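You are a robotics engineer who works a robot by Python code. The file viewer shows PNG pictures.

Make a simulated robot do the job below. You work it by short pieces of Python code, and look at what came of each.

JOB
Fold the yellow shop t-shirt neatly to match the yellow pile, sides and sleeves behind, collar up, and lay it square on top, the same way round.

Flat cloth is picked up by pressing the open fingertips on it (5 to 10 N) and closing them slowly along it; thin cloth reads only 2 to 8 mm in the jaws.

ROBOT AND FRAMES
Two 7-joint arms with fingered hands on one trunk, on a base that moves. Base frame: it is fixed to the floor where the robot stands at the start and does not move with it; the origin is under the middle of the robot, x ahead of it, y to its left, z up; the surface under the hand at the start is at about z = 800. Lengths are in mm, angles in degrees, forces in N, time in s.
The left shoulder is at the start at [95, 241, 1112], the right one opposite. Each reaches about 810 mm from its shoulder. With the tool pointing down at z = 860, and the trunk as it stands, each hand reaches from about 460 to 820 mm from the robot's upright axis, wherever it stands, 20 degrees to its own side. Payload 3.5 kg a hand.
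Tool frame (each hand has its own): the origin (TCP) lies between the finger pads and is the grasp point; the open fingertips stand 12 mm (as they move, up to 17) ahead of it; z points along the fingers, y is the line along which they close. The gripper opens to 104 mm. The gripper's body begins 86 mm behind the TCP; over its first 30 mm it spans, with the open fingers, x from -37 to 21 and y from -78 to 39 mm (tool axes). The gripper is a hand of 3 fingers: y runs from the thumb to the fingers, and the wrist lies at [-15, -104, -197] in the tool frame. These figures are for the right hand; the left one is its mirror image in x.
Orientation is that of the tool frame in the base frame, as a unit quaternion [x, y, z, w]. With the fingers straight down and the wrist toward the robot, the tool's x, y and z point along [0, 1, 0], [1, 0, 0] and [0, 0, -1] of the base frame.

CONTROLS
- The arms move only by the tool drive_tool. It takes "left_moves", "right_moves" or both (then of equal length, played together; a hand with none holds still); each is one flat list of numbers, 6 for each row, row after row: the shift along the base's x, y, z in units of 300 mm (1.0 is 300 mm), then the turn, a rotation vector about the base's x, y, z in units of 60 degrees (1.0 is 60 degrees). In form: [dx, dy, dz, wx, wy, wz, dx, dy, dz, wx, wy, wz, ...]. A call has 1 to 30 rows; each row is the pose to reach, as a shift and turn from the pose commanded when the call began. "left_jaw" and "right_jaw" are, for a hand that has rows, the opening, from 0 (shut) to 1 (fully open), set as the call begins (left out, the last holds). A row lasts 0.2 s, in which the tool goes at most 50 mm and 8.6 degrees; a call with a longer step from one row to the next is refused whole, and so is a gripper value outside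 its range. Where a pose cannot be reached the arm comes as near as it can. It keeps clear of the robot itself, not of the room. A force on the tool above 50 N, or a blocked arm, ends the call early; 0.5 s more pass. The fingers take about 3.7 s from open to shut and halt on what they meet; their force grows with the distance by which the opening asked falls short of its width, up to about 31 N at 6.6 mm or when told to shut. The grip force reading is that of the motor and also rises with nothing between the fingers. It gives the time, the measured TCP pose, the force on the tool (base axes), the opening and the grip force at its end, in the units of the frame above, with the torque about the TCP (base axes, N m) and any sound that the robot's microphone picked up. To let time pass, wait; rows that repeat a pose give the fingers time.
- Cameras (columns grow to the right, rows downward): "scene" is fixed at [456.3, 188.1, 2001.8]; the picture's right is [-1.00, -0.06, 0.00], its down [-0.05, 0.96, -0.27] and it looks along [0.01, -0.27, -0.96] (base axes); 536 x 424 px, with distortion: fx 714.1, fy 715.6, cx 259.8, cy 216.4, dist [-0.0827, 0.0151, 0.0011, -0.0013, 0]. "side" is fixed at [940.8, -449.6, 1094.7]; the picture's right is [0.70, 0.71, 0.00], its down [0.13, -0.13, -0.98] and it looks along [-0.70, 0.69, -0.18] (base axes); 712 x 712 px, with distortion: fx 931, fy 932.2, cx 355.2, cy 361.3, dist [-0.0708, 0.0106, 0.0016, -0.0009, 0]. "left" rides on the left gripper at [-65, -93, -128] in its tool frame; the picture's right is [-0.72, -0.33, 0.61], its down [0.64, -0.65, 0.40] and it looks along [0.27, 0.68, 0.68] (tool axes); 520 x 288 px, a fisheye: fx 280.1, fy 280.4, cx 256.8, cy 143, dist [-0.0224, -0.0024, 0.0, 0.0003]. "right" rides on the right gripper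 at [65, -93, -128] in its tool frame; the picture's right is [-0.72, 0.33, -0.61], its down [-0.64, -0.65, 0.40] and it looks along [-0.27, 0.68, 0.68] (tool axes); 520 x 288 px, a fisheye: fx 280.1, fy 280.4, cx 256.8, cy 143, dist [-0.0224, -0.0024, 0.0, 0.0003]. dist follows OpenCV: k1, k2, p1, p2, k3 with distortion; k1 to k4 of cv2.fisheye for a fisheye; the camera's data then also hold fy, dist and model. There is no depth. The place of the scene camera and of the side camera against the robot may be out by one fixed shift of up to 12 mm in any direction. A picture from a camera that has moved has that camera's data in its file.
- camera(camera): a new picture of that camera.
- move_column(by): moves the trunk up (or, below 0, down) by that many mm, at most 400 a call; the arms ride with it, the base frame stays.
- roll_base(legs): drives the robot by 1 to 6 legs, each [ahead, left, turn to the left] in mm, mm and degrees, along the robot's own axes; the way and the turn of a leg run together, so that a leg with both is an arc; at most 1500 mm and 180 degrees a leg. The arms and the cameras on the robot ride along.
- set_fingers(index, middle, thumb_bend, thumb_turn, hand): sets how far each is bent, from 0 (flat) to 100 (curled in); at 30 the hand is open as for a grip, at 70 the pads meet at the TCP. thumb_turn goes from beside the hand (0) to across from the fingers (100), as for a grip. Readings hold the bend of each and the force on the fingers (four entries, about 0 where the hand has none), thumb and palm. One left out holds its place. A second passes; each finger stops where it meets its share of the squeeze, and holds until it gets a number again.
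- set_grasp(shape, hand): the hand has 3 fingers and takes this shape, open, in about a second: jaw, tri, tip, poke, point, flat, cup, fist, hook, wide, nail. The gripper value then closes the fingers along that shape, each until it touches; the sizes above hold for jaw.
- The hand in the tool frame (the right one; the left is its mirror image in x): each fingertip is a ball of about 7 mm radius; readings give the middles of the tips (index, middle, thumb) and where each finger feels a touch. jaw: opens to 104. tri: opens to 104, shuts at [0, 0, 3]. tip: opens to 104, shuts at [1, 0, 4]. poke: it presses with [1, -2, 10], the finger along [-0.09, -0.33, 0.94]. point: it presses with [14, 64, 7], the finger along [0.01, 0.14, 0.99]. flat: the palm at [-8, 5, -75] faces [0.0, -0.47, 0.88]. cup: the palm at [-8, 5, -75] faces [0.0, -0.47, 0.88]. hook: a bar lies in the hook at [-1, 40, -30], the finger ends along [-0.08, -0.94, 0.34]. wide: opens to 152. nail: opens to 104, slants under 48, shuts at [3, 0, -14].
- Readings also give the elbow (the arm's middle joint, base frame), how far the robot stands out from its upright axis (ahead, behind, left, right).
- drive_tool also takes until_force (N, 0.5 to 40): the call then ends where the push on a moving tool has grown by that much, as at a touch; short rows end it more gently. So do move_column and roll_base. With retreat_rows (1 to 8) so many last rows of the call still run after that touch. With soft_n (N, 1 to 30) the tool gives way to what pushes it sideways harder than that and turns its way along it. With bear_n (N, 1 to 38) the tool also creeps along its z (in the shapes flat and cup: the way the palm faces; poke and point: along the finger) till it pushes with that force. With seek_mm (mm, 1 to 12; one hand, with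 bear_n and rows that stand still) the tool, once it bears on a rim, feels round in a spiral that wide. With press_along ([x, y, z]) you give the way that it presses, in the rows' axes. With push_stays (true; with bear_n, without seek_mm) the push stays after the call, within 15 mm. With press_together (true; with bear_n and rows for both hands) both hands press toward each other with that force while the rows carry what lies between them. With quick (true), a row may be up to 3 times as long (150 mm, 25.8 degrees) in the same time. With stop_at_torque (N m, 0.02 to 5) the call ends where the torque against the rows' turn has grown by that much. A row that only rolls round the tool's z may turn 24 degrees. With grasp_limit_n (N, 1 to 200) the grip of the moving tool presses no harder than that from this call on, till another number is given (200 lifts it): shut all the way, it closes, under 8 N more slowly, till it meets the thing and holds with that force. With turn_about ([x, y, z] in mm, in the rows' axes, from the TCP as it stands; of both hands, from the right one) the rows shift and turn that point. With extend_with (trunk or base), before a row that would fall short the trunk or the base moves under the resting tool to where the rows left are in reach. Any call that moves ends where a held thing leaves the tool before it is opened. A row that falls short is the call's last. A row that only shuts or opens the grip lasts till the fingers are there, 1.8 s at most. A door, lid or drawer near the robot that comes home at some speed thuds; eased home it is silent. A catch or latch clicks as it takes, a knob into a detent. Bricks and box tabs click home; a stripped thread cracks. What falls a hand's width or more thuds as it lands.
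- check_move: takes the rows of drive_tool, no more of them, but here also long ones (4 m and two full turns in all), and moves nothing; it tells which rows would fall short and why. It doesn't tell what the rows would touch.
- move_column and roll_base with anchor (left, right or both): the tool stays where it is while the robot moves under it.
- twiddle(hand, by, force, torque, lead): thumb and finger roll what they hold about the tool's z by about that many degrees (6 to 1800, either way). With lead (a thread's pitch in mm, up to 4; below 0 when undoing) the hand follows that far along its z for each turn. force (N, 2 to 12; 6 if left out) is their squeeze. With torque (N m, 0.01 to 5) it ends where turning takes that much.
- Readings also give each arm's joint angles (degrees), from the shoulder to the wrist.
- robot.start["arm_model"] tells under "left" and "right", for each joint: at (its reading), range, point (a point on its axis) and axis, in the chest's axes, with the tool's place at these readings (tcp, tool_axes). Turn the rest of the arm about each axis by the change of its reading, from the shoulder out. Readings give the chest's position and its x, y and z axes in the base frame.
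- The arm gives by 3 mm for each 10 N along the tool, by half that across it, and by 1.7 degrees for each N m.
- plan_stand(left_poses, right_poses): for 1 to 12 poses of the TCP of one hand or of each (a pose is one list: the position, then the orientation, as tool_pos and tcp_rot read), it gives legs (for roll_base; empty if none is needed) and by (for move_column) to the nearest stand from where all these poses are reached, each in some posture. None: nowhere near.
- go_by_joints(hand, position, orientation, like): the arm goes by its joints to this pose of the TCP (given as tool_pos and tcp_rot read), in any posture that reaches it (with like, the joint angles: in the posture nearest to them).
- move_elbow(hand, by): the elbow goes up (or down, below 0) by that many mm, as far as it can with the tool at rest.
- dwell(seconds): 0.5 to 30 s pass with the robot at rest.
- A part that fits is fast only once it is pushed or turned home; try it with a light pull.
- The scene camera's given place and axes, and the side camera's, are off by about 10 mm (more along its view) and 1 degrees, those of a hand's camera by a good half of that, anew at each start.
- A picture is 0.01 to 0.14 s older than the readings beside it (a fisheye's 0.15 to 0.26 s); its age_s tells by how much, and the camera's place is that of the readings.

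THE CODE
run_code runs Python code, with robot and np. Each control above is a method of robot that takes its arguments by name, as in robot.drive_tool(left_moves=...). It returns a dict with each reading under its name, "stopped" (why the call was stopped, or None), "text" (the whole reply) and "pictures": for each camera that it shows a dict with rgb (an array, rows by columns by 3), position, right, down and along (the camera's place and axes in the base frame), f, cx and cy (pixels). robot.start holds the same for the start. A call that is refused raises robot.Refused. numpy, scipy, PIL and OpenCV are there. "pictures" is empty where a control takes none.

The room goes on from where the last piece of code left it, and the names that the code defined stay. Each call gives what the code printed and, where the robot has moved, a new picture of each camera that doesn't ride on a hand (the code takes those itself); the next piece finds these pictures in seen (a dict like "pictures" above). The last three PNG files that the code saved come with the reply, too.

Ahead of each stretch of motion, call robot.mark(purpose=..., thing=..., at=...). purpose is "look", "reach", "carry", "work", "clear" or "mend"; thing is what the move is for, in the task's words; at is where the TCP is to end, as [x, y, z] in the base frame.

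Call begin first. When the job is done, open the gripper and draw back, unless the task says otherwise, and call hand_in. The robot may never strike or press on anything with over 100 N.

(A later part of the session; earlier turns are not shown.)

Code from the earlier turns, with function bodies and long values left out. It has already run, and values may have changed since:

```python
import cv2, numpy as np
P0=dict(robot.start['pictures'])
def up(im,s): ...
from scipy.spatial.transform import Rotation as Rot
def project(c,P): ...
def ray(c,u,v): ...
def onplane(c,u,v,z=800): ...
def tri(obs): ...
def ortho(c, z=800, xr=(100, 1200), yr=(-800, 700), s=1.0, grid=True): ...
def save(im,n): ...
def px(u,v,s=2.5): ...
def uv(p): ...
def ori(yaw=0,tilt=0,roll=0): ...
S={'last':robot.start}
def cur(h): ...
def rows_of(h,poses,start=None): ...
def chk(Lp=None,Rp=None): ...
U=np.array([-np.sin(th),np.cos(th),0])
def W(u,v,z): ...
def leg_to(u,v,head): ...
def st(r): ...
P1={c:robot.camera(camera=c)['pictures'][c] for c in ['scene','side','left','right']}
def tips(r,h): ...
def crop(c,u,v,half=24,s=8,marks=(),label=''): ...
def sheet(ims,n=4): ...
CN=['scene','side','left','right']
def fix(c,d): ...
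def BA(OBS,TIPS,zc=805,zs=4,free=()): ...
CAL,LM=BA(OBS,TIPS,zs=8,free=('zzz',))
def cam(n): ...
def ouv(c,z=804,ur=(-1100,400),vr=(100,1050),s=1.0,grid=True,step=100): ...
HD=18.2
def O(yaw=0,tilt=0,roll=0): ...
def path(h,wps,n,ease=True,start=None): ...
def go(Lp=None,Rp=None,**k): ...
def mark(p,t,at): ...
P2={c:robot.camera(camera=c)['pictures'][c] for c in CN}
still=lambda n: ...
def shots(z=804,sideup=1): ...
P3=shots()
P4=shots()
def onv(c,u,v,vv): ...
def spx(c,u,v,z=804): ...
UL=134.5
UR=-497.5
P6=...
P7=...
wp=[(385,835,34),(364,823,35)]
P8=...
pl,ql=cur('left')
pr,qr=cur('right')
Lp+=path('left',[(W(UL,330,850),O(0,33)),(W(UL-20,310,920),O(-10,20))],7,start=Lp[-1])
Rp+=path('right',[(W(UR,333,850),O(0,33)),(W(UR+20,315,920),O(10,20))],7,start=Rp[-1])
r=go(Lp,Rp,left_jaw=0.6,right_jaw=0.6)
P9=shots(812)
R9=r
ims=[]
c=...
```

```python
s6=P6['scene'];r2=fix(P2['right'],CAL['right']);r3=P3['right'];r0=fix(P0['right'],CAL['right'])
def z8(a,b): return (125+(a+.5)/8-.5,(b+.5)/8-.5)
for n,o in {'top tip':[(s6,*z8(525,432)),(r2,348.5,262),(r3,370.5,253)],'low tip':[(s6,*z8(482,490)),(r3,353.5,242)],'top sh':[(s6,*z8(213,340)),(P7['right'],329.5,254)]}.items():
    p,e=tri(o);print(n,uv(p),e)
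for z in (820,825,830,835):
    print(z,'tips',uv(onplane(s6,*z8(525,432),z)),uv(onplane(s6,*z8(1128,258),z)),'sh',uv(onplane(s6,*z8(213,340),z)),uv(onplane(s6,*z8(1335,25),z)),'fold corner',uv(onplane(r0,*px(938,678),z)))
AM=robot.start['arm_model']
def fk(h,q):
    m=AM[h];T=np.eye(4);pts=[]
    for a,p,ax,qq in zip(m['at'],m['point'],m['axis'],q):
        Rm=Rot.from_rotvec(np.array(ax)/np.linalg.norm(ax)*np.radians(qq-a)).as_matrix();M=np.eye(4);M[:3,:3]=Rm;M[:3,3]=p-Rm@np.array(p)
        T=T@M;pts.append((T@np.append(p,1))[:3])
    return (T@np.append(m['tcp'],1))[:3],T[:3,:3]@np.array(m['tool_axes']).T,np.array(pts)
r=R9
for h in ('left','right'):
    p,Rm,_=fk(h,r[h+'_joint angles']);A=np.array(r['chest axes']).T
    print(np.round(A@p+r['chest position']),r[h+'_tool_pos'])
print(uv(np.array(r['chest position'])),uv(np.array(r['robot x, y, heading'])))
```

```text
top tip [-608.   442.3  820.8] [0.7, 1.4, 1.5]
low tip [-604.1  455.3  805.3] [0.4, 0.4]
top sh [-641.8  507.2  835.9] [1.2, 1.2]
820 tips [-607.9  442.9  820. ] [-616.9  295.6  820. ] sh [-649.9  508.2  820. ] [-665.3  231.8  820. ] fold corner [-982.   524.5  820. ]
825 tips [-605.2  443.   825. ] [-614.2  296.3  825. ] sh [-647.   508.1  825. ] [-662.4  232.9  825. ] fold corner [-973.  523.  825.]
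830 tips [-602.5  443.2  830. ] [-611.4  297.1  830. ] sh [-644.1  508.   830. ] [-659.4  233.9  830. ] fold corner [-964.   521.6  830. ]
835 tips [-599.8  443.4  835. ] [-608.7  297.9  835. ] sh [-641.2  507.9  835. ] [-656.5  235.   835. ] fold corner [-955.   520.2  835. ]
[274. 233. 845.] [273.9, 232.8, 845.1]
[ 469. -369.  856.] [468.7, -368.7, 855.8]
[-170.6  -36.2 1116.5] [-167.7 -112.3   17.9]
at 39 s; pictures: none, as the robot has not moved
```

```python
d1=fix(P1['side'],CAL['side'])
def onu(c,u,v,uu):
    d=ray(c,u,v); return c['position']+d*(uu-c['position']@U)/(d@U)
for p in [(55,470),(45,500),(20,523),(58,400),(60,300),(62,200)]: print(p,uv(onu(d1,*p,-60)),uv(onu(d1,*p,-170)))
def stand_T(u,v,hd): return W(u,v,0),Rot.from_euler('z',hd,degrees=True)
def virt(poses,stand):
    x,y,h=S['last']['robot x, y, heading'];pc=np.array([x,y,0.]);qc=Rot.from_euler('z',h,degrees=True)
    ps,qs=stand_T(*stand);D=qc*qs.inv()
    return [(pc+D.apply(p-ps),D*q) for p,q in poses]
UM=-173;VN=382;VFa=580
def test(dh,uA,vA,tL=(-15,-25),tR=(25,32)):
    A=(uA,vA,HD+dh)
    Ls=[(W(60,380,900),O(-25,15)),(W(-80,VN,900),O(-70,0)),(W(UM,VN,815),O(-90,0)),(W(UM,VN,1000),O(-90,0)),(W(UM,VN,1210),O(-90,0)),(W(UM-170,VN,1040),O(-90,tL[0])),(W(UM-350,VN,860),O(-90,tL[1]))]
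    Rs=[(W(-450,400,900),O(25,15)),(W(-280,520,900),O(70,0)),(W(UM,VFa,815),O(90,0)),(W(UM,VFa,1000),O(90,10)),(W(UM,VFa,1210),O(90,tR[0])),(W(UM-170,VFa,1040),O(90,tR[1])),(W(UM-350,VFa,860),O(90,tR[1]))]
    Ls=virt(Ls[2:],A);Rs=virt(Rs[2:],A)
    pl,ql=cur('left');pr,qr=cur('right')
    Ls=[(pl+W(-30,90,60),O(-25,15))]+Ls;Rs=[(pr+W(30,90,60),O(25,15))]+Rs
    t=robot.check_move(left_moves=rows_of('left',Ls),right_moves=rows_of('right',Rs))['text']
    print((dh,uA,vA),'\n   '.join(l for l in t.split('\n') if 'fingertips' not in l))
for dh,uA,vA in [(0,-280,-20),(0,-330,-20),(15,-330,-30),(15,-380,-30),(20,-400,-50),(25,-420,-60)]: test(dh,uA,vA)
```

```text
(55, 470) [-60.   70.7 820.1] [-170.   183.   866.2]
(45, 500) [-60.   53.5 785.3] [-170.   168.5  837.2]
(20, 523) [-60.   14.1 753.5] [-170.   135.6  810.5]
(58, 400) [-60.   81.5 894.4] [-170.   191.9  928.3]
(60, 300) [-60.   92.5 995.3] [-170.   201.2 1012.7]
(62, 200) [ -60.   102.5 1091.7] [-170.   209.5 1093.3]
(0, -280, -20) left hand would fall short: row 6 (row 6: joint 2 at its end (1 is at the shoulder); short by 59.0 mm and 3.0 degrees; no clear posture reaches the last pose from here; it does with the base 0.0 mm ahead and -100.0 to the left; it does with the tool turned by [-14.0, -5.0, 0.0] degrees about the base axes; with extend_with the robot looks for a place from which the rows are in reach)
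   right hand would fall short: row 4 (row 4: the arm is stretched; short by 33.0 mm and 2.0 degrees; another posture of the arm reaches the last pose; with extend_with the robot looks for a place from which the rows are in reach)
(0, -330, -20) right hand would fall short: row 2, 3, 4 (row 2: joint 2 at its end (1 is at the shoulder); short by 22.0 mm and 3.0 degrees; another posture of the arm reaches the last pose; with extend_with the robot looks for a place from which the rows are in reach)
(15, -330, -30) left hand would fall short: row 6 (row 6: joint 2 at its end (1 is at the shoulder); short by 122.0 mm and 6.0 degrees; no clear posture reaches the last pose from here; it does with the base 0.0 mm ahead and -100.0 to the left; it does with the tool turned by [-30.0, -1.0, 0.0] degrees about the base axes; with extend_with the robot looks for a place from which the rows are in reach)
(15, -380, -30) left hand would fall short: row 6 (row 6: joint 2 at its end (1 is at the shoulder); short by 64.0 mm and 3.0 degrees; no clear posture reaches the last pose from here; it does with the base -71.0 mm ahead and -71.0 to the left; it does with the tool turned by [-15.0, -1.0, 0.0] degrees about the base axes; with extend_with the robot looks for a place from which the rows are in reach)
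(20, -400, -50) left hand would fall short: row 6 (row 6: joint 2 at its end (1 is at the shoulder); short by 94.0 mm and 4.0 degrees; no clear posture reaches the last pose from here; it does with the base 0.0 mm ahead and -100.0 to the left; it does with the tool turned by [-22.0, -18.0, -9.0] degrees about the base axes; with extend_with the robot looks for a place from which the rows are in reach)
(25, -420, -60) left hand would fall short: row 6 (row 6: joint 2 at its end (1 is at the shoulder); short by 125.0 mm and 6.0 degrees; no clear posture reaches the last pose from here; it does with the base 0.0 mm ahead and -100.0 to the left; it does with the tool turned by [-23.0, -16.0, -9.0] degrees about the base axes; with extend_with the robot looks for a place from which the rows are in reach)
at 39 s; pictures: scene, side
```

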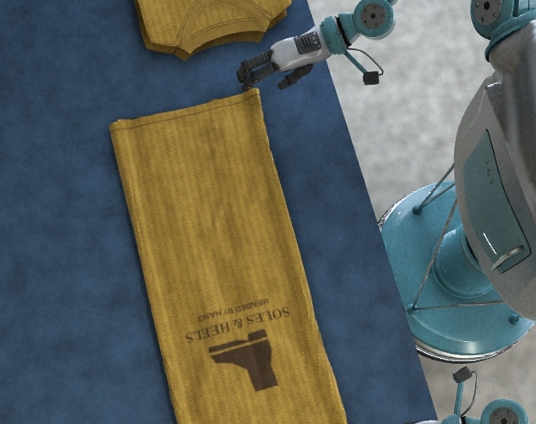

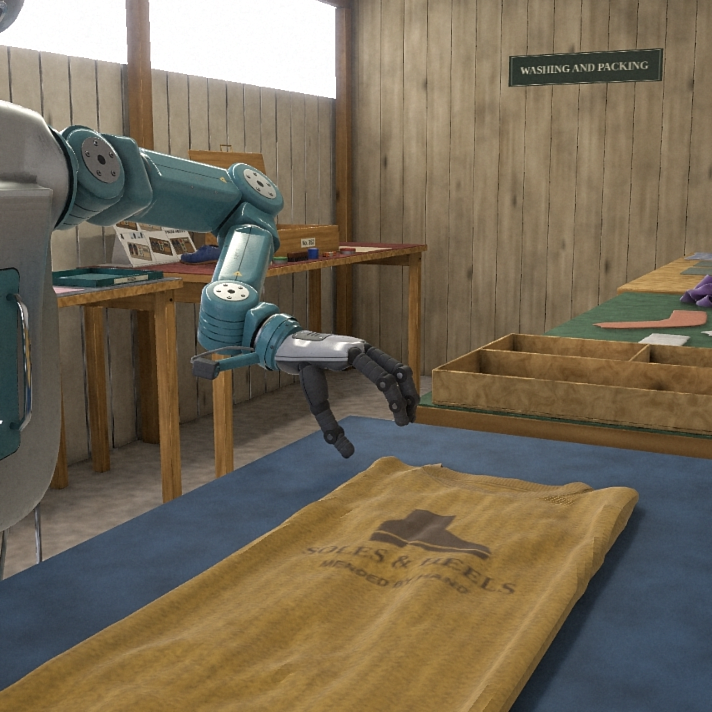

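```python
def test2(a0,a,xn,tRtop,tLend,dh=0,xn0=402,verbose=True):
    # robot at u=0,v=0 ; pinch at lateral a0, lay-down starts at lateral a
    A=(0,0,HD+dh);g=198
    Ls=[(W(a0,xn0,815),O(-90,0)),(W(a0,xn0,900),O(-90,0)),(W((a0+a)/2,(xn+xn0)/2,1060),O(-90,0)),(W(a,xn,1170),O(-90,0)),(W(a-60,xn,1135),O(-90,0)),(W(a-180,xn,1030),O(-90,tLend/2)),(W(a-355,xn,860),O(-90,tLend))]
    Rs=[(W(a0,xn0+g,815),O(90,0)),(W(a0,xn0+g,900),O(90,0)),(W((a0+a)/2,(xn+xn0)/2+g,1060),O(90,tRtop*.6)),(W(a,xn+g,1170),O(90,tRtop)),(W(a-60,xn+g,1135),O(90,tRtop)),(W(a-180,xn+g,1030),O(90,30)),(W(a-355,xn+g,860),O(90,30))]
    Ls=virt(Ls,A);Rs=virt(Rs,A)
    pl,ql=cur('left');pr,qr=cur('right')
    Ls=[(pl+W(-30,90,60),O(-25,15))]+Ls;Rs=[(pr+W(30,90,60),O(25,15))]+Rs
    t=robot.check_move(left_moves=rows_of('left',Ls),right_moves=rows_of('right',Rs))['text']
    print((a0,a,xn,tRtop,tLend,dh),' | '.join(l.split('degrees')[0] for l in t.split('\n') if 'fingertips' not in l))
for a0 in (40,90):
  for a,xn,tR,tL in [(100,402,25,-10),(130,402,25,-15),(130,402,35,-15),(130,370,25,-15),(150,370,25,-20),(150,385,32,-25),(160,402,35,-25)]:
    test2(a0,a,xn,tR,tL)
```

```text
(40, 100, 402, 25, -10, 0) left hand would fall short: row 8 (row 8: joint 2 at its end (1 is at the shoulder); short by 8.0 mm and 0.0 
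(40, 130, 402, 25, -15, 0) right hand would fall short: row 5 (row 5: the arm is stretched; short by 7.0 mm and 1.0 
(40, 130, 402, 35, -15, 0) every row is in reach
(40, 130, 370, 25, -15, 0) every row is in reach
(40, 150, 370, 25, -20, 0) every row is in reach
(40, 150, 385, 32, -25, 0) left hand would fall short: row 8 (row 8: joint 2 at its end (1 is at the shoulder); short by 11.0 mm and 1.0 
(40, 160, 402, 35, -25, 0) left hand would fall short: row 8 (row 8: joint 2 at its end (1 is at the shoulder); short by 3.0 mm and 0.0 
(90, 100, 402, 25, -10, 0) left hand would fall short: row 8 (row 8: joint 2 at its end (1 is at the shoulder); short by 8.0 mm and 0.0 
(90, 130, 402, 25, -15, 0) right hand would fall short: row 5 (row 5: the arm is stretched; short by 7.0 mm and 1.0 
(90, 130, 402, 35, -15, 0) every row is in reach
(90, 130, 370, 25, -15, 0) every row is in reach
(90, 150, 370, 25, -20, 0) every row is in reach
(90, 150, 385, 32, -25, 0) left hand would fall short: row 8 (row 8: joint 2 at its end (1 is at the shoulder); short by 11.0 mm and 1.0 
(90, 160, 402, 35, -25, 0) left hand would fall short: row 8 (row 8: joint 2 at its end (1 is at the shoulder); short by 3.0 mm and 0.0
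at 39 s; pictures: scene, side
```

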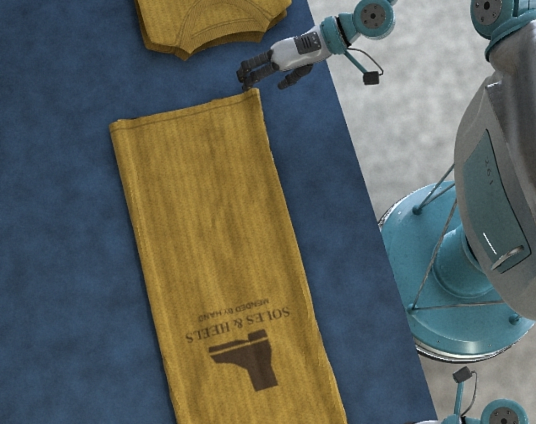

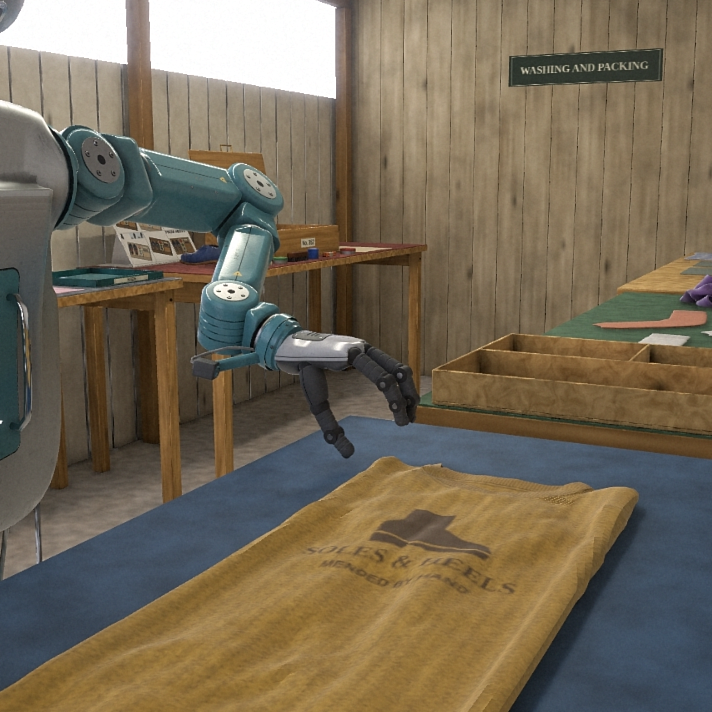

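```python
UM=-173;VN=384;VFa=578
Lp=path('left',[(W(95,345,900),O(-18,22)),(W(-88,VN-90,905),O(-90,0))],18)
Rp=path('right',[(W(-455,365,905),O(18,22)),(W(-88,VFa-90,905),O(90,0))],18)
c=chk(Lp,Rp)
if 'every row is in reach' in c['text']:
    mark('reach','yellow t-shirt',W(UM,VN,820))
    r=go(Lp,Rp)
    P10=shots(812);R10=r
    print(r['left_joint angles'],r['right_joint angles'],r['left_elbow'],r['right_elbow'])
```

```text
left hand would fall short: row 1, 2, 3, 4, 5, 6 (row 1: joint 4 at its end (1 is at the shoulder); short by 10.0 mm and 2.0 degrees; another posture of the arm reaches the last pose; with extend_with the robot looks for a place from which the rows are in reach)
left fingertips at the last pose, as now bent (base frame): [[313.0, -30.0, 901.0], [329.0, -26.0, 901.0], [294.0, 46.0, 902.0]]
right fingertips at the last pose, as now bent (base frame): [[474.0, 104.0, 901.0], [490.0, 110.0, 901.0], [504.0, 31.0, 902.0]]
at 39 s; pictures: scene, side
```

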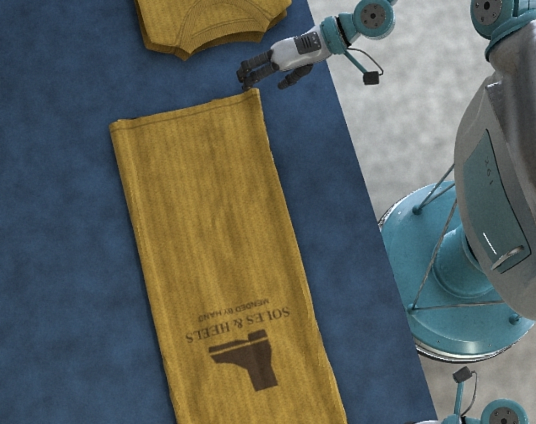

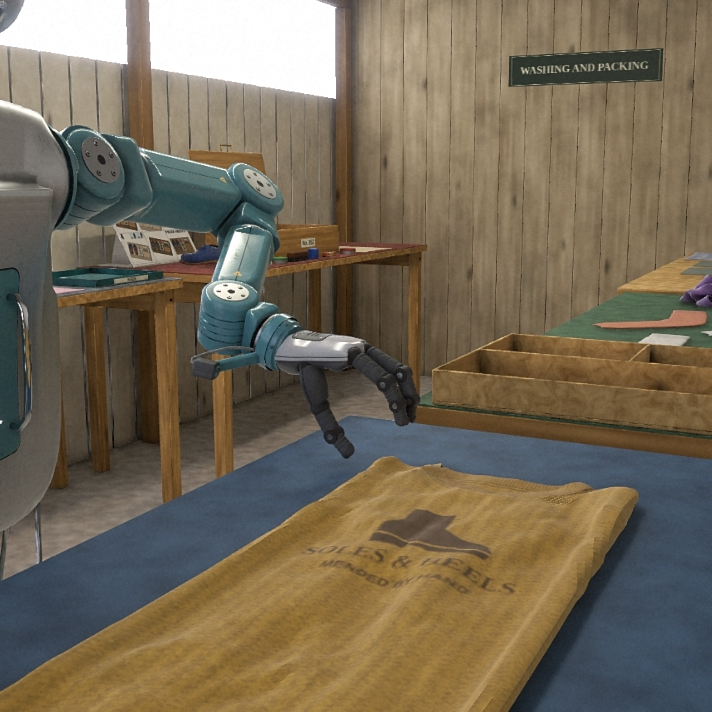

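```python
Lp=path('left',[(W(115,395,895),O(-14,24)),(W(20,385,910),O(-50,10)),(W(-88,VN-90,905),O(-90,0))],18)
Rp=path('right',[(W(-460,385,900),O(16,22)),(W(-88,VFa-90,905),O(90,0))],18)
c=chk(Lp,Rp)
if 'every row is in reach' in c['text']:
    mark('reach','yellow t-shirt',W(UM,VN,820))
    r=go(Lp,Rp)
    P10=shots(812);R10=r
    print(r['left_joint angles'],r['right_joint angles'],r['left_elbow'],r['right_elbow'])
```

```text
every row is in reach
left fingertips at the last pose, as now bent (base frame): [[313.0, -30.0, 901.0], [329.0, -26.0, 901.0], [294.0, 46.0, 902.0]]
right fingertips at the last pose, as now bent (base frame): [[474.0, 104.0, 901.0], [490.0, 110.0, 901.0], [504.0, 31.0, 902.0]]
t 43.2 stopped None
  left uvz [-88.6 294.6 904.8] F(uvz) [-0.3  0.1 -0.6] w 61.5 g 0.0 ff [0.0, 0.0, 0.0, 0.0, 0.0, 0.0]
  right uvz [-88.  488.6 904.4] F(uvz) [0.1 0.1 0. ] w 62.3 g 0.1 ff [0.1, 0.0, 0.1, 0.0, 0.1, 0.0]
[83.1, 46.0, -69.5, 122.2, 93.5, -67.1, -18.2] [94.0, -4.5, -70.0, 40.8, 96.6, -72.0, -50.4] [109.0, 318.0, 1046.0] [379.0, -255.0, 1079.0]
at 43 s; pictures: scene, side, h.png, a.png
```

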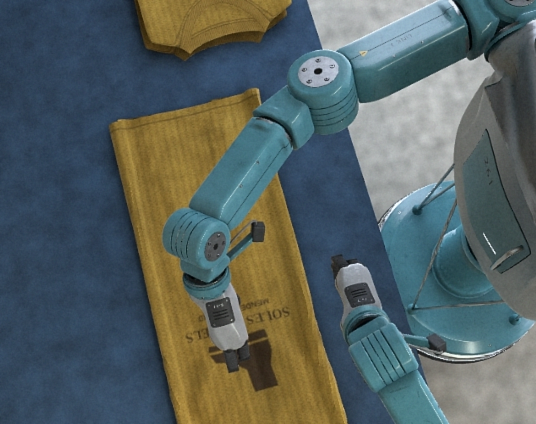

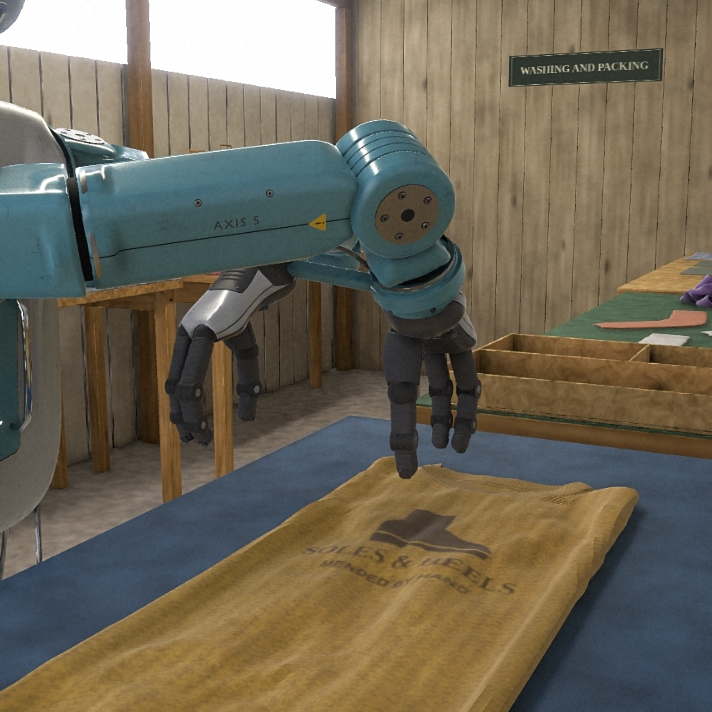

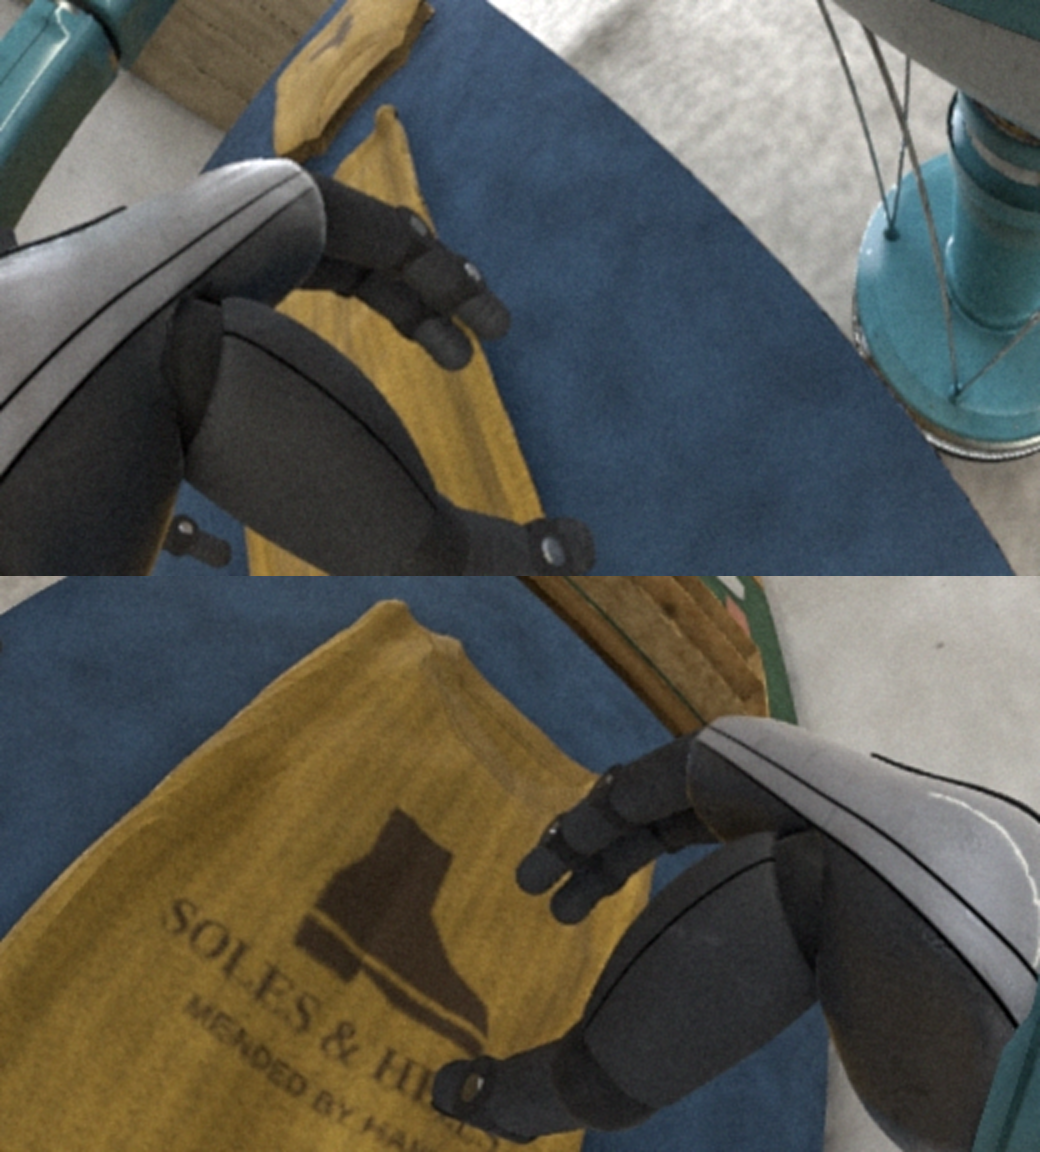

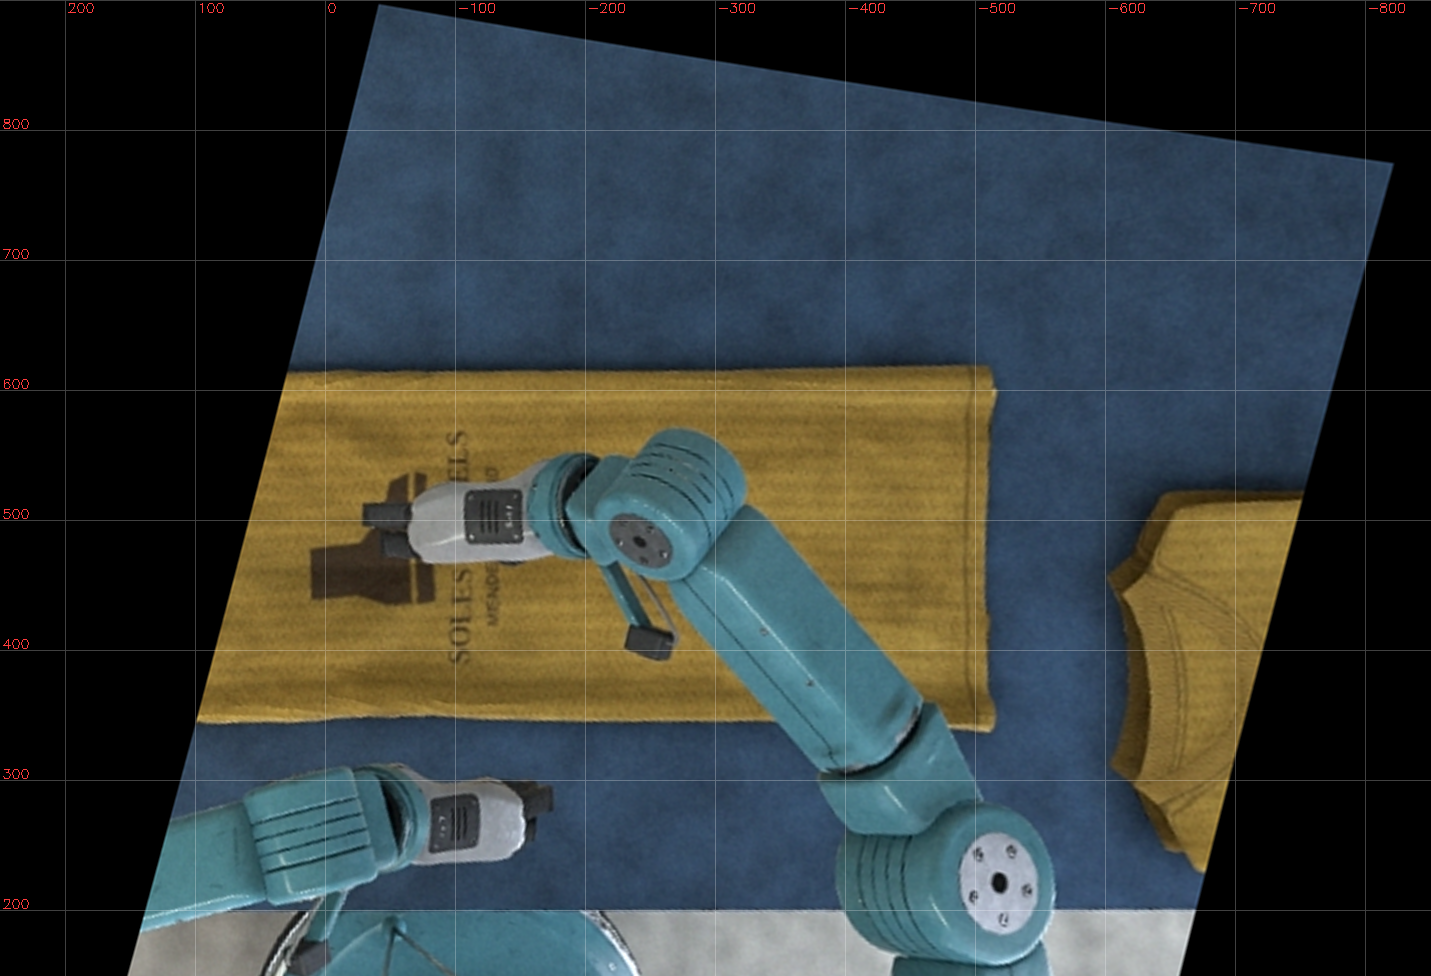

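```python
lg=leg_to(-253,-24,18.2);print(lg)
r=st(robot.roll_base(legs=[lg]));print(r['robot x, y, heading'],uv(np.array(r['robot x, y, heading'])))
P11={c:cam(c) for c in CN};R11=r
save(np.vstack([ouv(P10['left'],z=833,ur=(-1100,-450),vr=(150,600),s=1.5,step=50),ouv(P11['left'],z=833,ur=(-1100,-450),vr=(150,600),s=1.5,step=50)]),'a.png')
save(ouv(P10['right'],z=812,ur=(-250,300),vr=(280,680),s=2,step=50),'b.png')
save(np.vstack([up(P11['left']['rgb'],2),up(P11['right']['rgb'],2)]),'h.png')
```

```text
[88.42938624510477, -85.02286719521906, 0.3000000000000007]
t 44.7 stopped None
  left uvz [-171.5  383.8  905.1] F(uvz) [-0.3  0.3 -0.6] w 61.5 g 0.0 ff [0.0, 0.1, 0.0, 0.0, 0.0, 0.0]
  right uvz [-170.2  577.9  904.7] F(uvz) [-0.2  0.   0.3] w 62.3 g 0.0 ff [0.0, 0.1, 0.0, 0.1, 0.1, 0.1]
[57.8, -247.7, 18.4] [-253.4  -22.5   18.4]
at 45 s; pictures: scene, side, a.png, b.png, h.png
```

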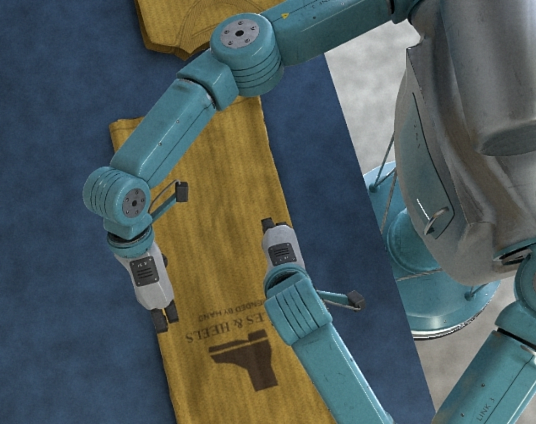

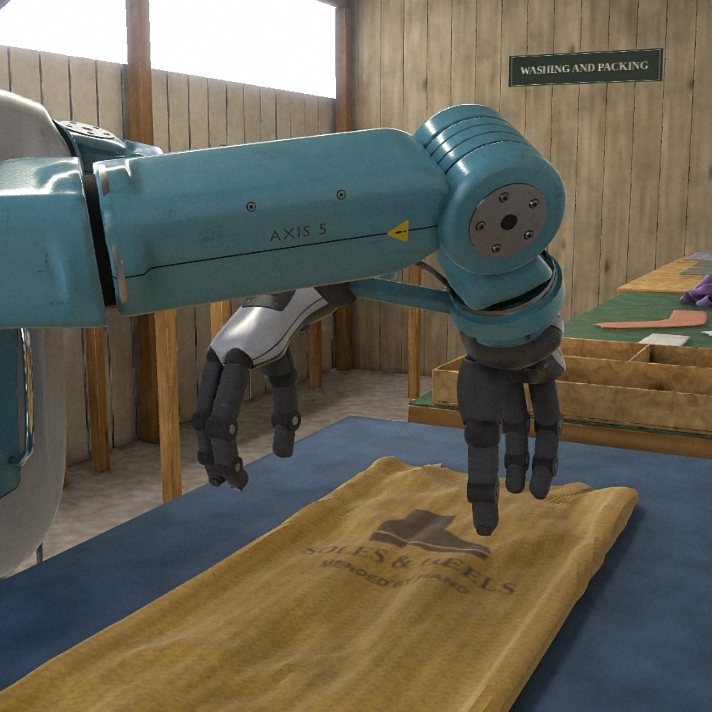

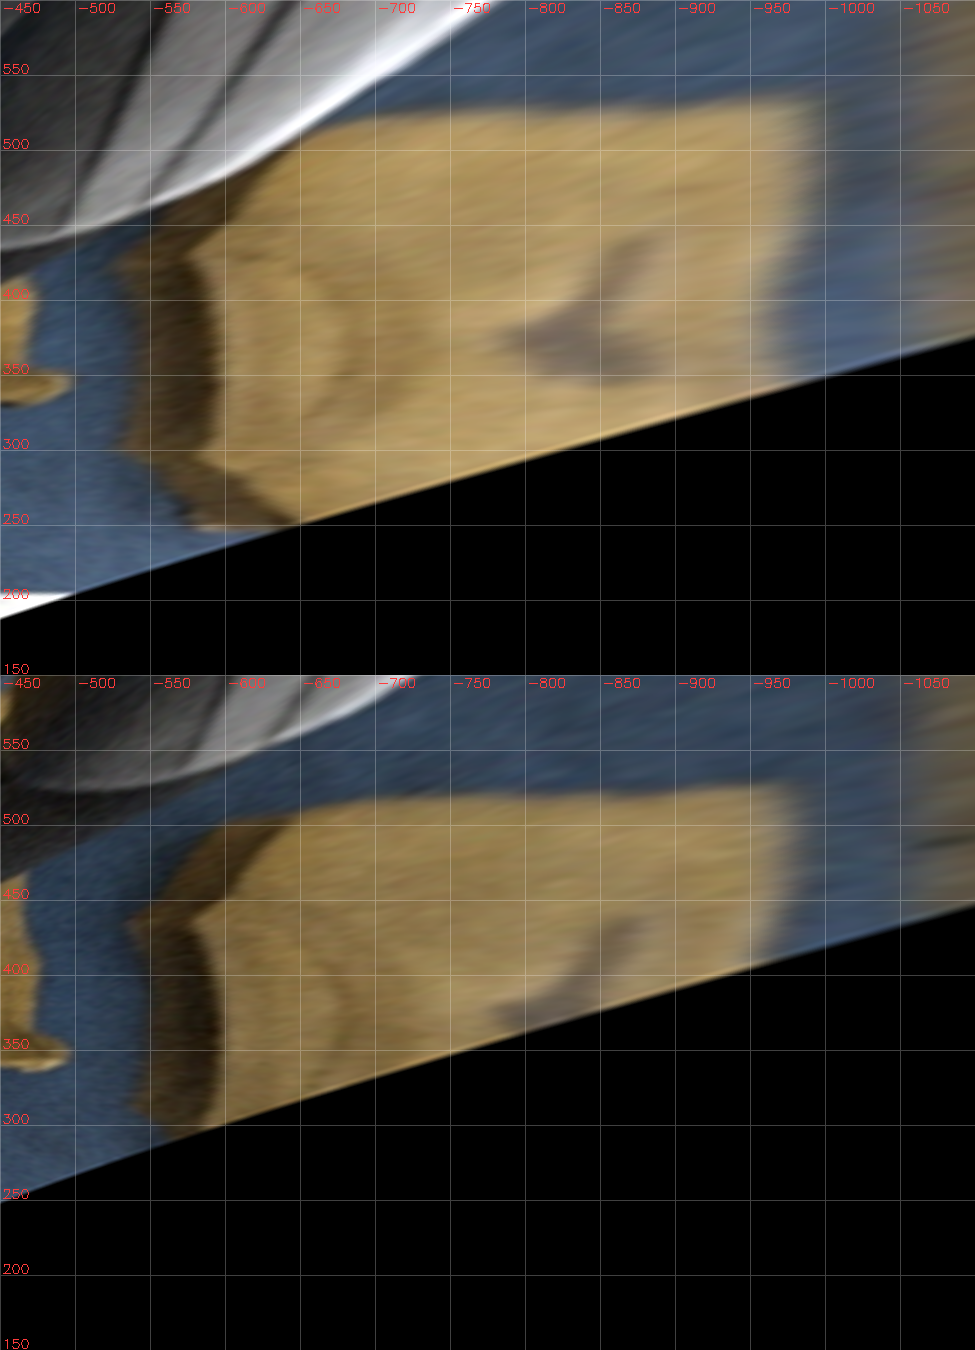

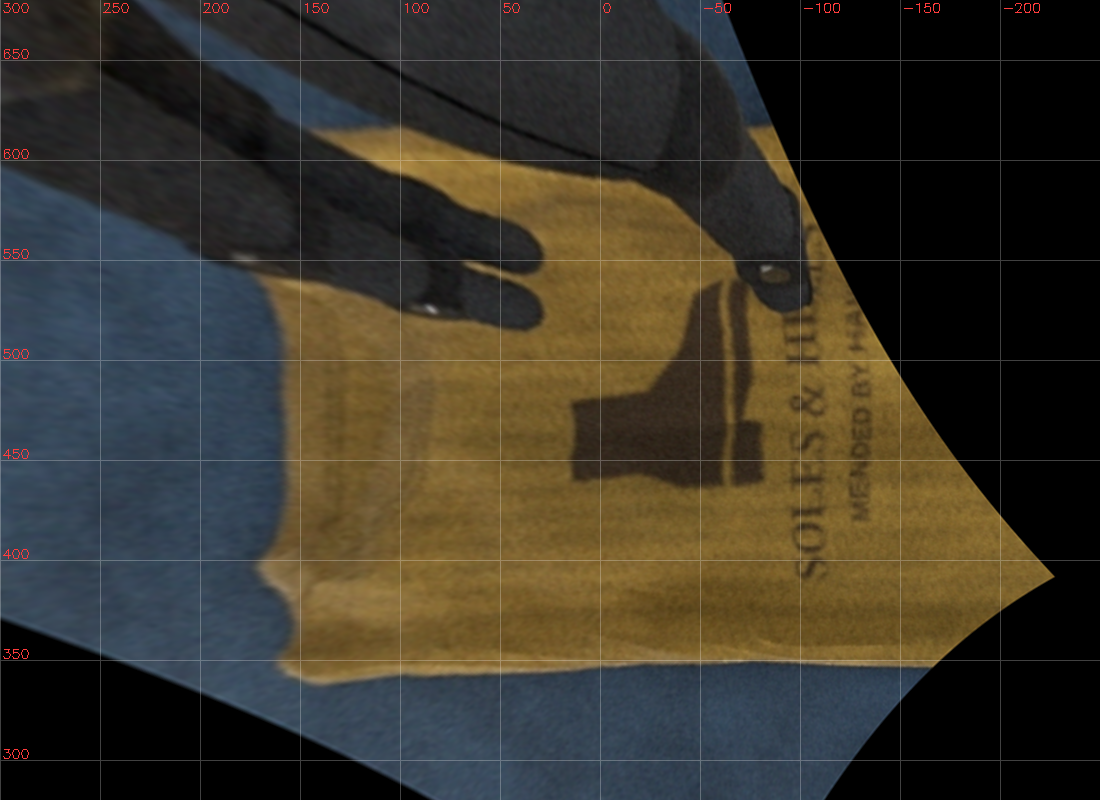

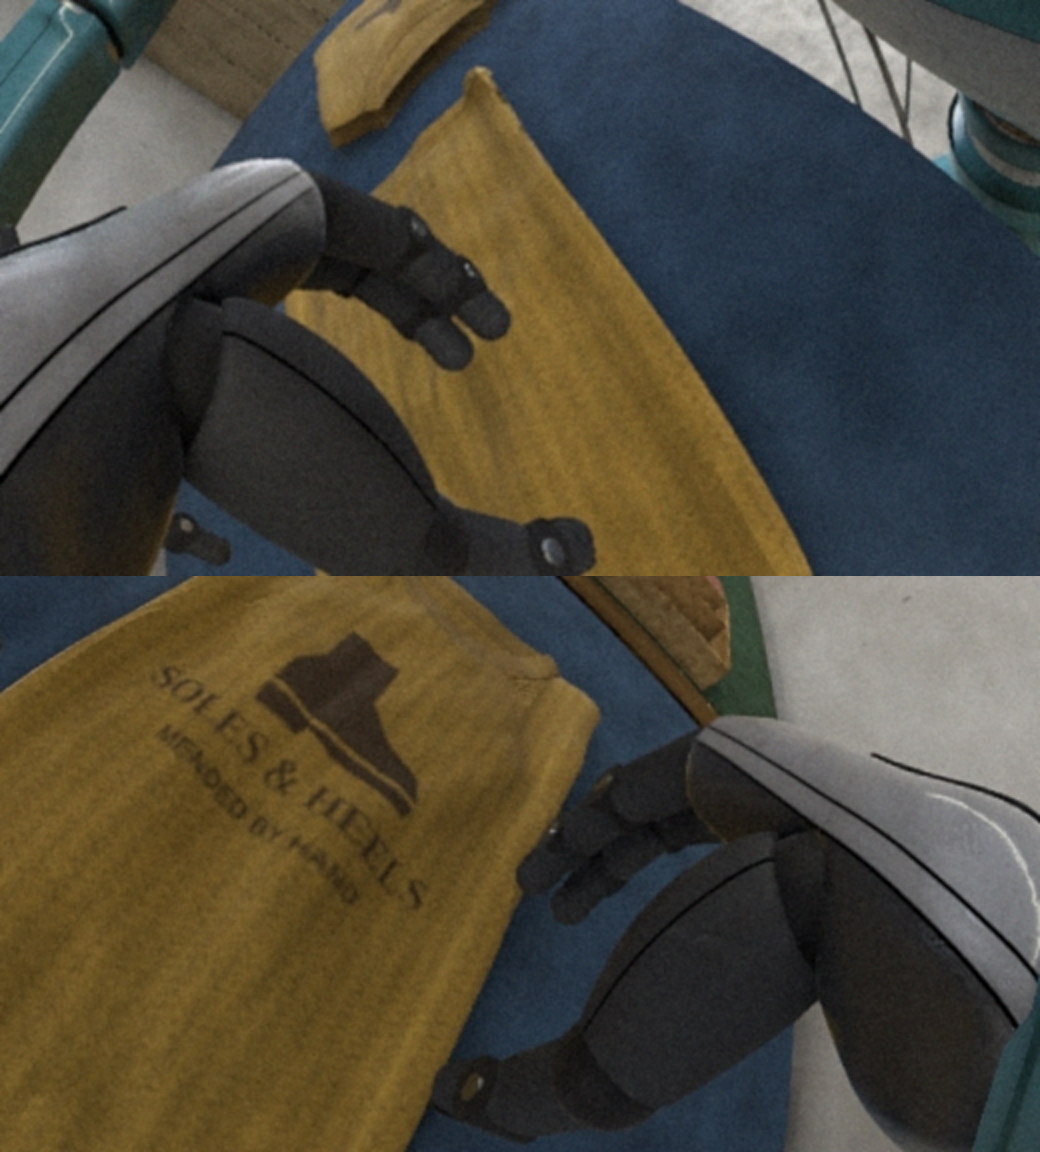

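```python
UM=-172;VN=381;VFa=578
Lp=path('left',[(W(UM,VN,823),O(-90,0))],5);Rp=path('right',[(W(UM,VFa,823),O(90,0))],5)
go(Lp,Rp)
r=st(robot.drive_tool(left_moves=still(7),right_moves=still(7),bear_n=8))
ok=min(r['left_wrist_force'][2],r['right_wrist_force'][2])>5.5
if ok:
    r=st(robot.drive_tool(left_moves=still(11),right_moves=still(11),bear_n=8,left_jaw=0,right_jaw=0))
    print(r['left_fingertips'],r['right_fingertips'])
P12=shots(812)
```

```text
t 46.9 stopped None
  left uvz [-172.2  380.6  823.1] F(uvz) [-0.3  0.2  0. ] w 61.5 g 0.0 ff [0.1, 0.0, 0.1, 0.0, 0.0, 0.0]
  right uvz [-172.2  578.1  823.3] F(uvz) [ 0.4  0.1 -0.2] w 62.3 g 0.1 ff [0.0, 0.1, 0.0, 0.0, 0.1, 0.0]
t 48.8 stopped None
  left uvz [-173.   380.7  815. ] F(uvz) [ 1.6 -0.8  9.4] w 66.2 g 5.6 ff [0.0, 0.0, 0.0, 0.0, 0.1, 0.0]
  right uvz [-171.8  578.3  815. ] F(uvz) [-1.1  0.9  6.7] w 61.9 g 0.1 ff [0.1, 0.1, 0.1, 0.0, 0.0, 0.0]
t 54.1 stopped None
  left uvz [-174.   380.6  815.6] F(uvz) [-1.8 -0.1  8. ] w 5.5 g 30.9 ff [0.1, 0.1, 0.0, 0.0, 0.0, 0.0]
  right uvz [-172.1  577.5  814. ] F(uvz) [-2.1  0.2  7.1] w 0.0 g 30.8 ff [0.1, 0.1, 0.0, 0.0, 0.1, 0.0]
[[-5.3, 11.7, 3.9], [12.5, 9.2, 4.3], [-2.7, -6.6, 1.4]] [[4.6, -5.5, 0.5], [-10.5, -3.7, 2.2], [2.0, -22.3, 1.5]]
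at 55 s; pictures: scene, side, h.png, a.png
```

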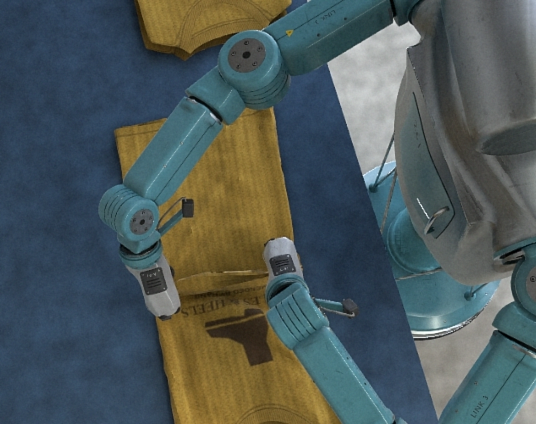

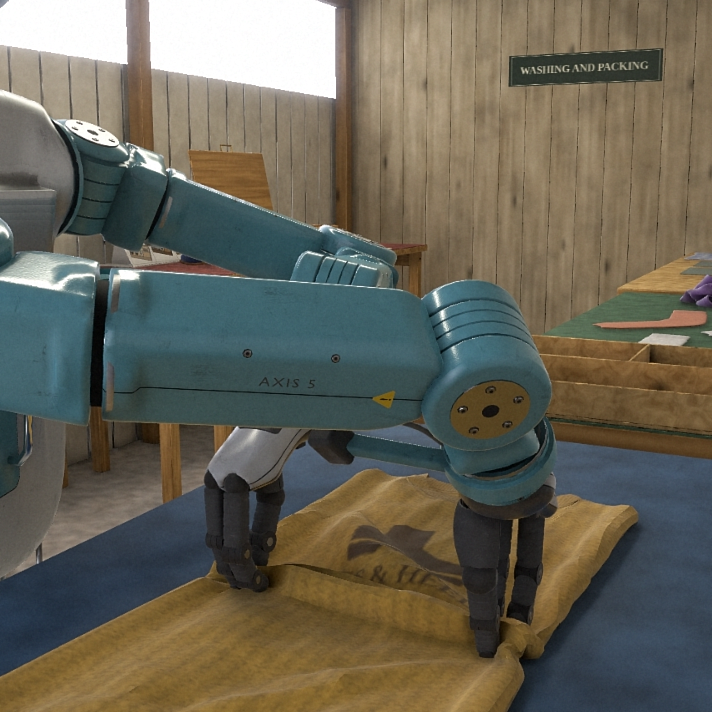

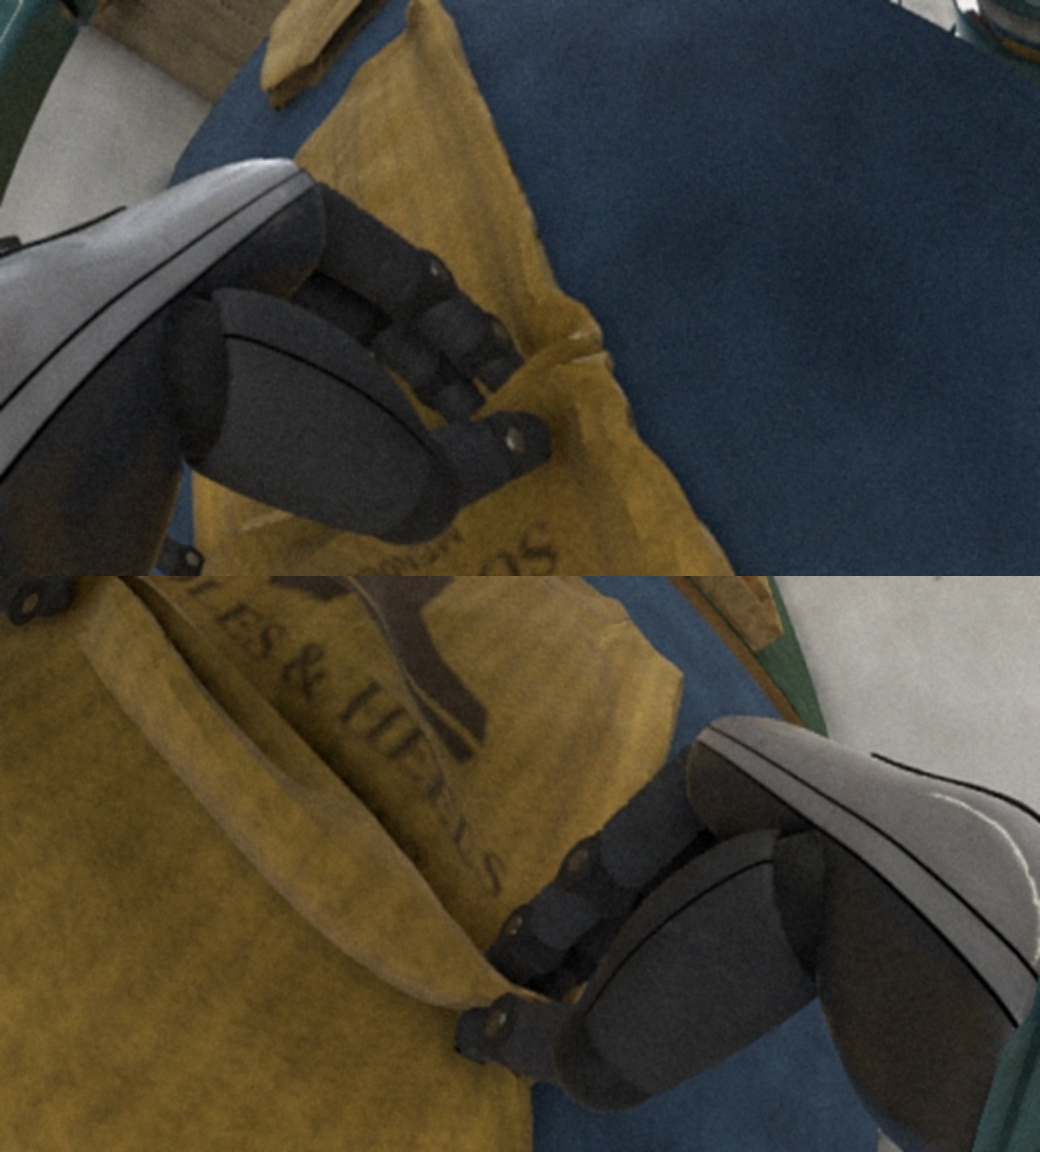

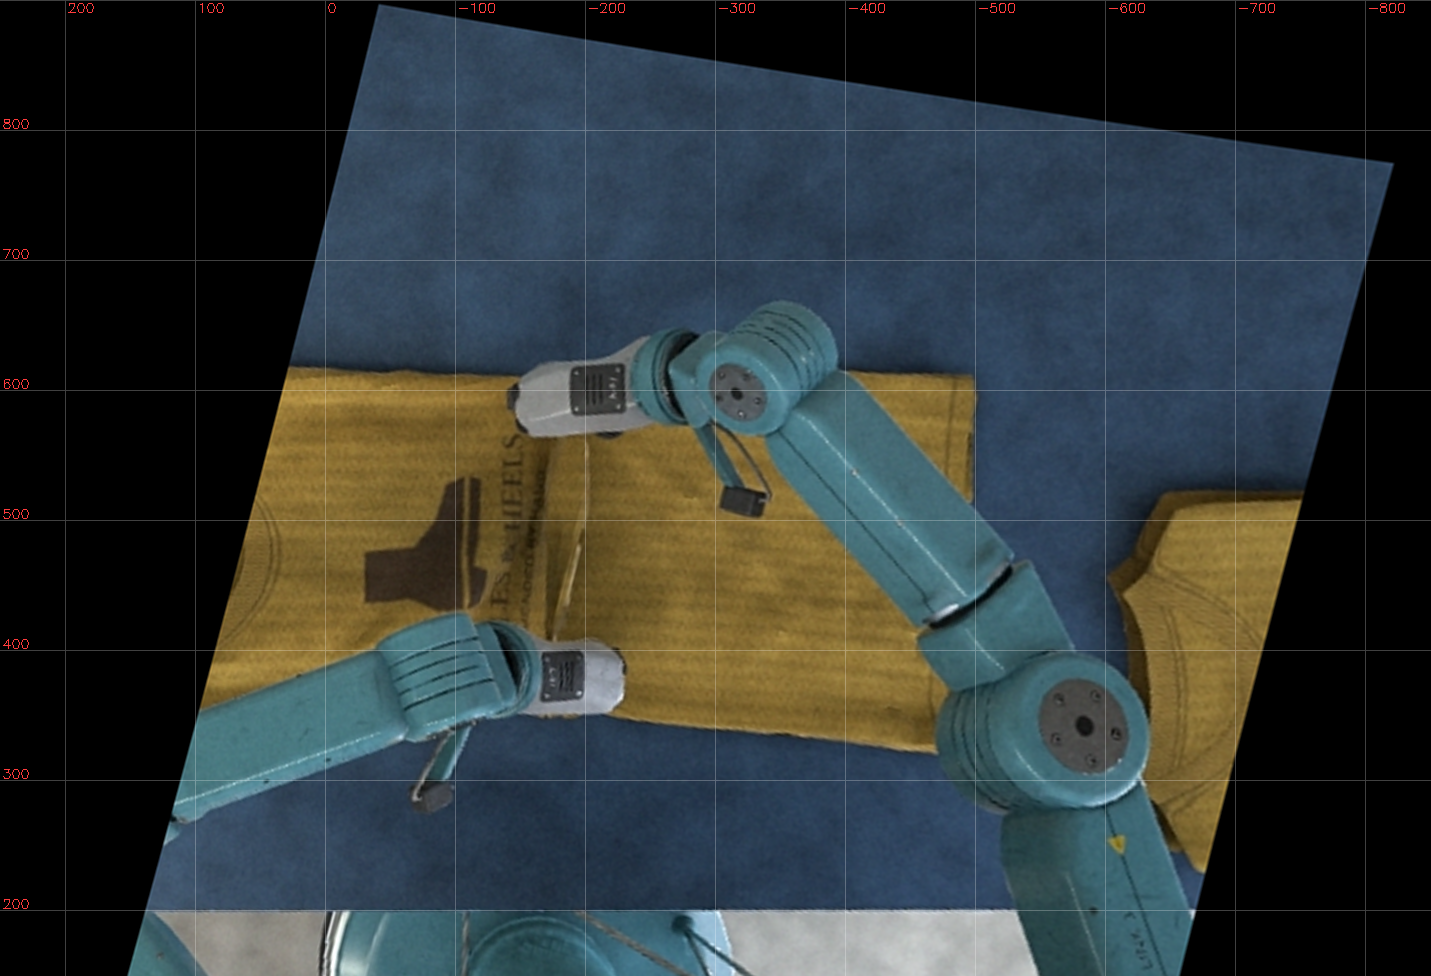

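```python
mark('work','yellow t-shirt',W(-100,VN-25,1175))
Lp=path('left',[(W(-175,VN,850),O(-90,0)),(W(-176,VN-1,950),O(-90,0))],9);Rp=path('right',[(W(-170,VFa,850),O(90,0)),(W(-164,VFa+1,950),O(90,4))],9)
c=chk(Lp,Rp)
if 'every row is in reach' in c['text']:
    r=go(Lp,Rp);print(r['left_fingertips'],r['right_fingertips'])
    P13=shots(812)
```

```text
every row is in reach
left fingertips at the last pose, as now bent (base frame): [[413.0, -59.0, 941.0], [429.0, -52.0, 941.0], [411.0, -41.0, 944.0]]
right fingertips at the last pose, as now bent (base frame): [[598.0, 19.0, 944.0], [612.0, 25.0, 943.0], [607.0, 4.0, 942.0]]
t 57.6 stopped None
  left uvz [-174.6  379.7  946. ] F(uvz) [-0.2  1.  -1.4] w 5.0 g 30.4 ff [0.0, 0.0, 0.1, 0.0, 0.1, 0.0]
  right uvz [-164.7  579.4  945.5] F(uvz) [-0.2 -0.3 -0.4] w 0.0 g 31.4 ff [0.0, 0.1, 0.0, 0.0, 0.0, 0.0]
[[-5.3, 11.7, 3.9], [12.5, 9.2, 4.3], [-2.7, -6.6, 1.4]] [[4.6, -5.5, 0.5], [-10.5, -3.7, 2.2], [2.0, -22.3, 1.5]]
at 58 s; pictures: scene, side, h.png, a.png
```

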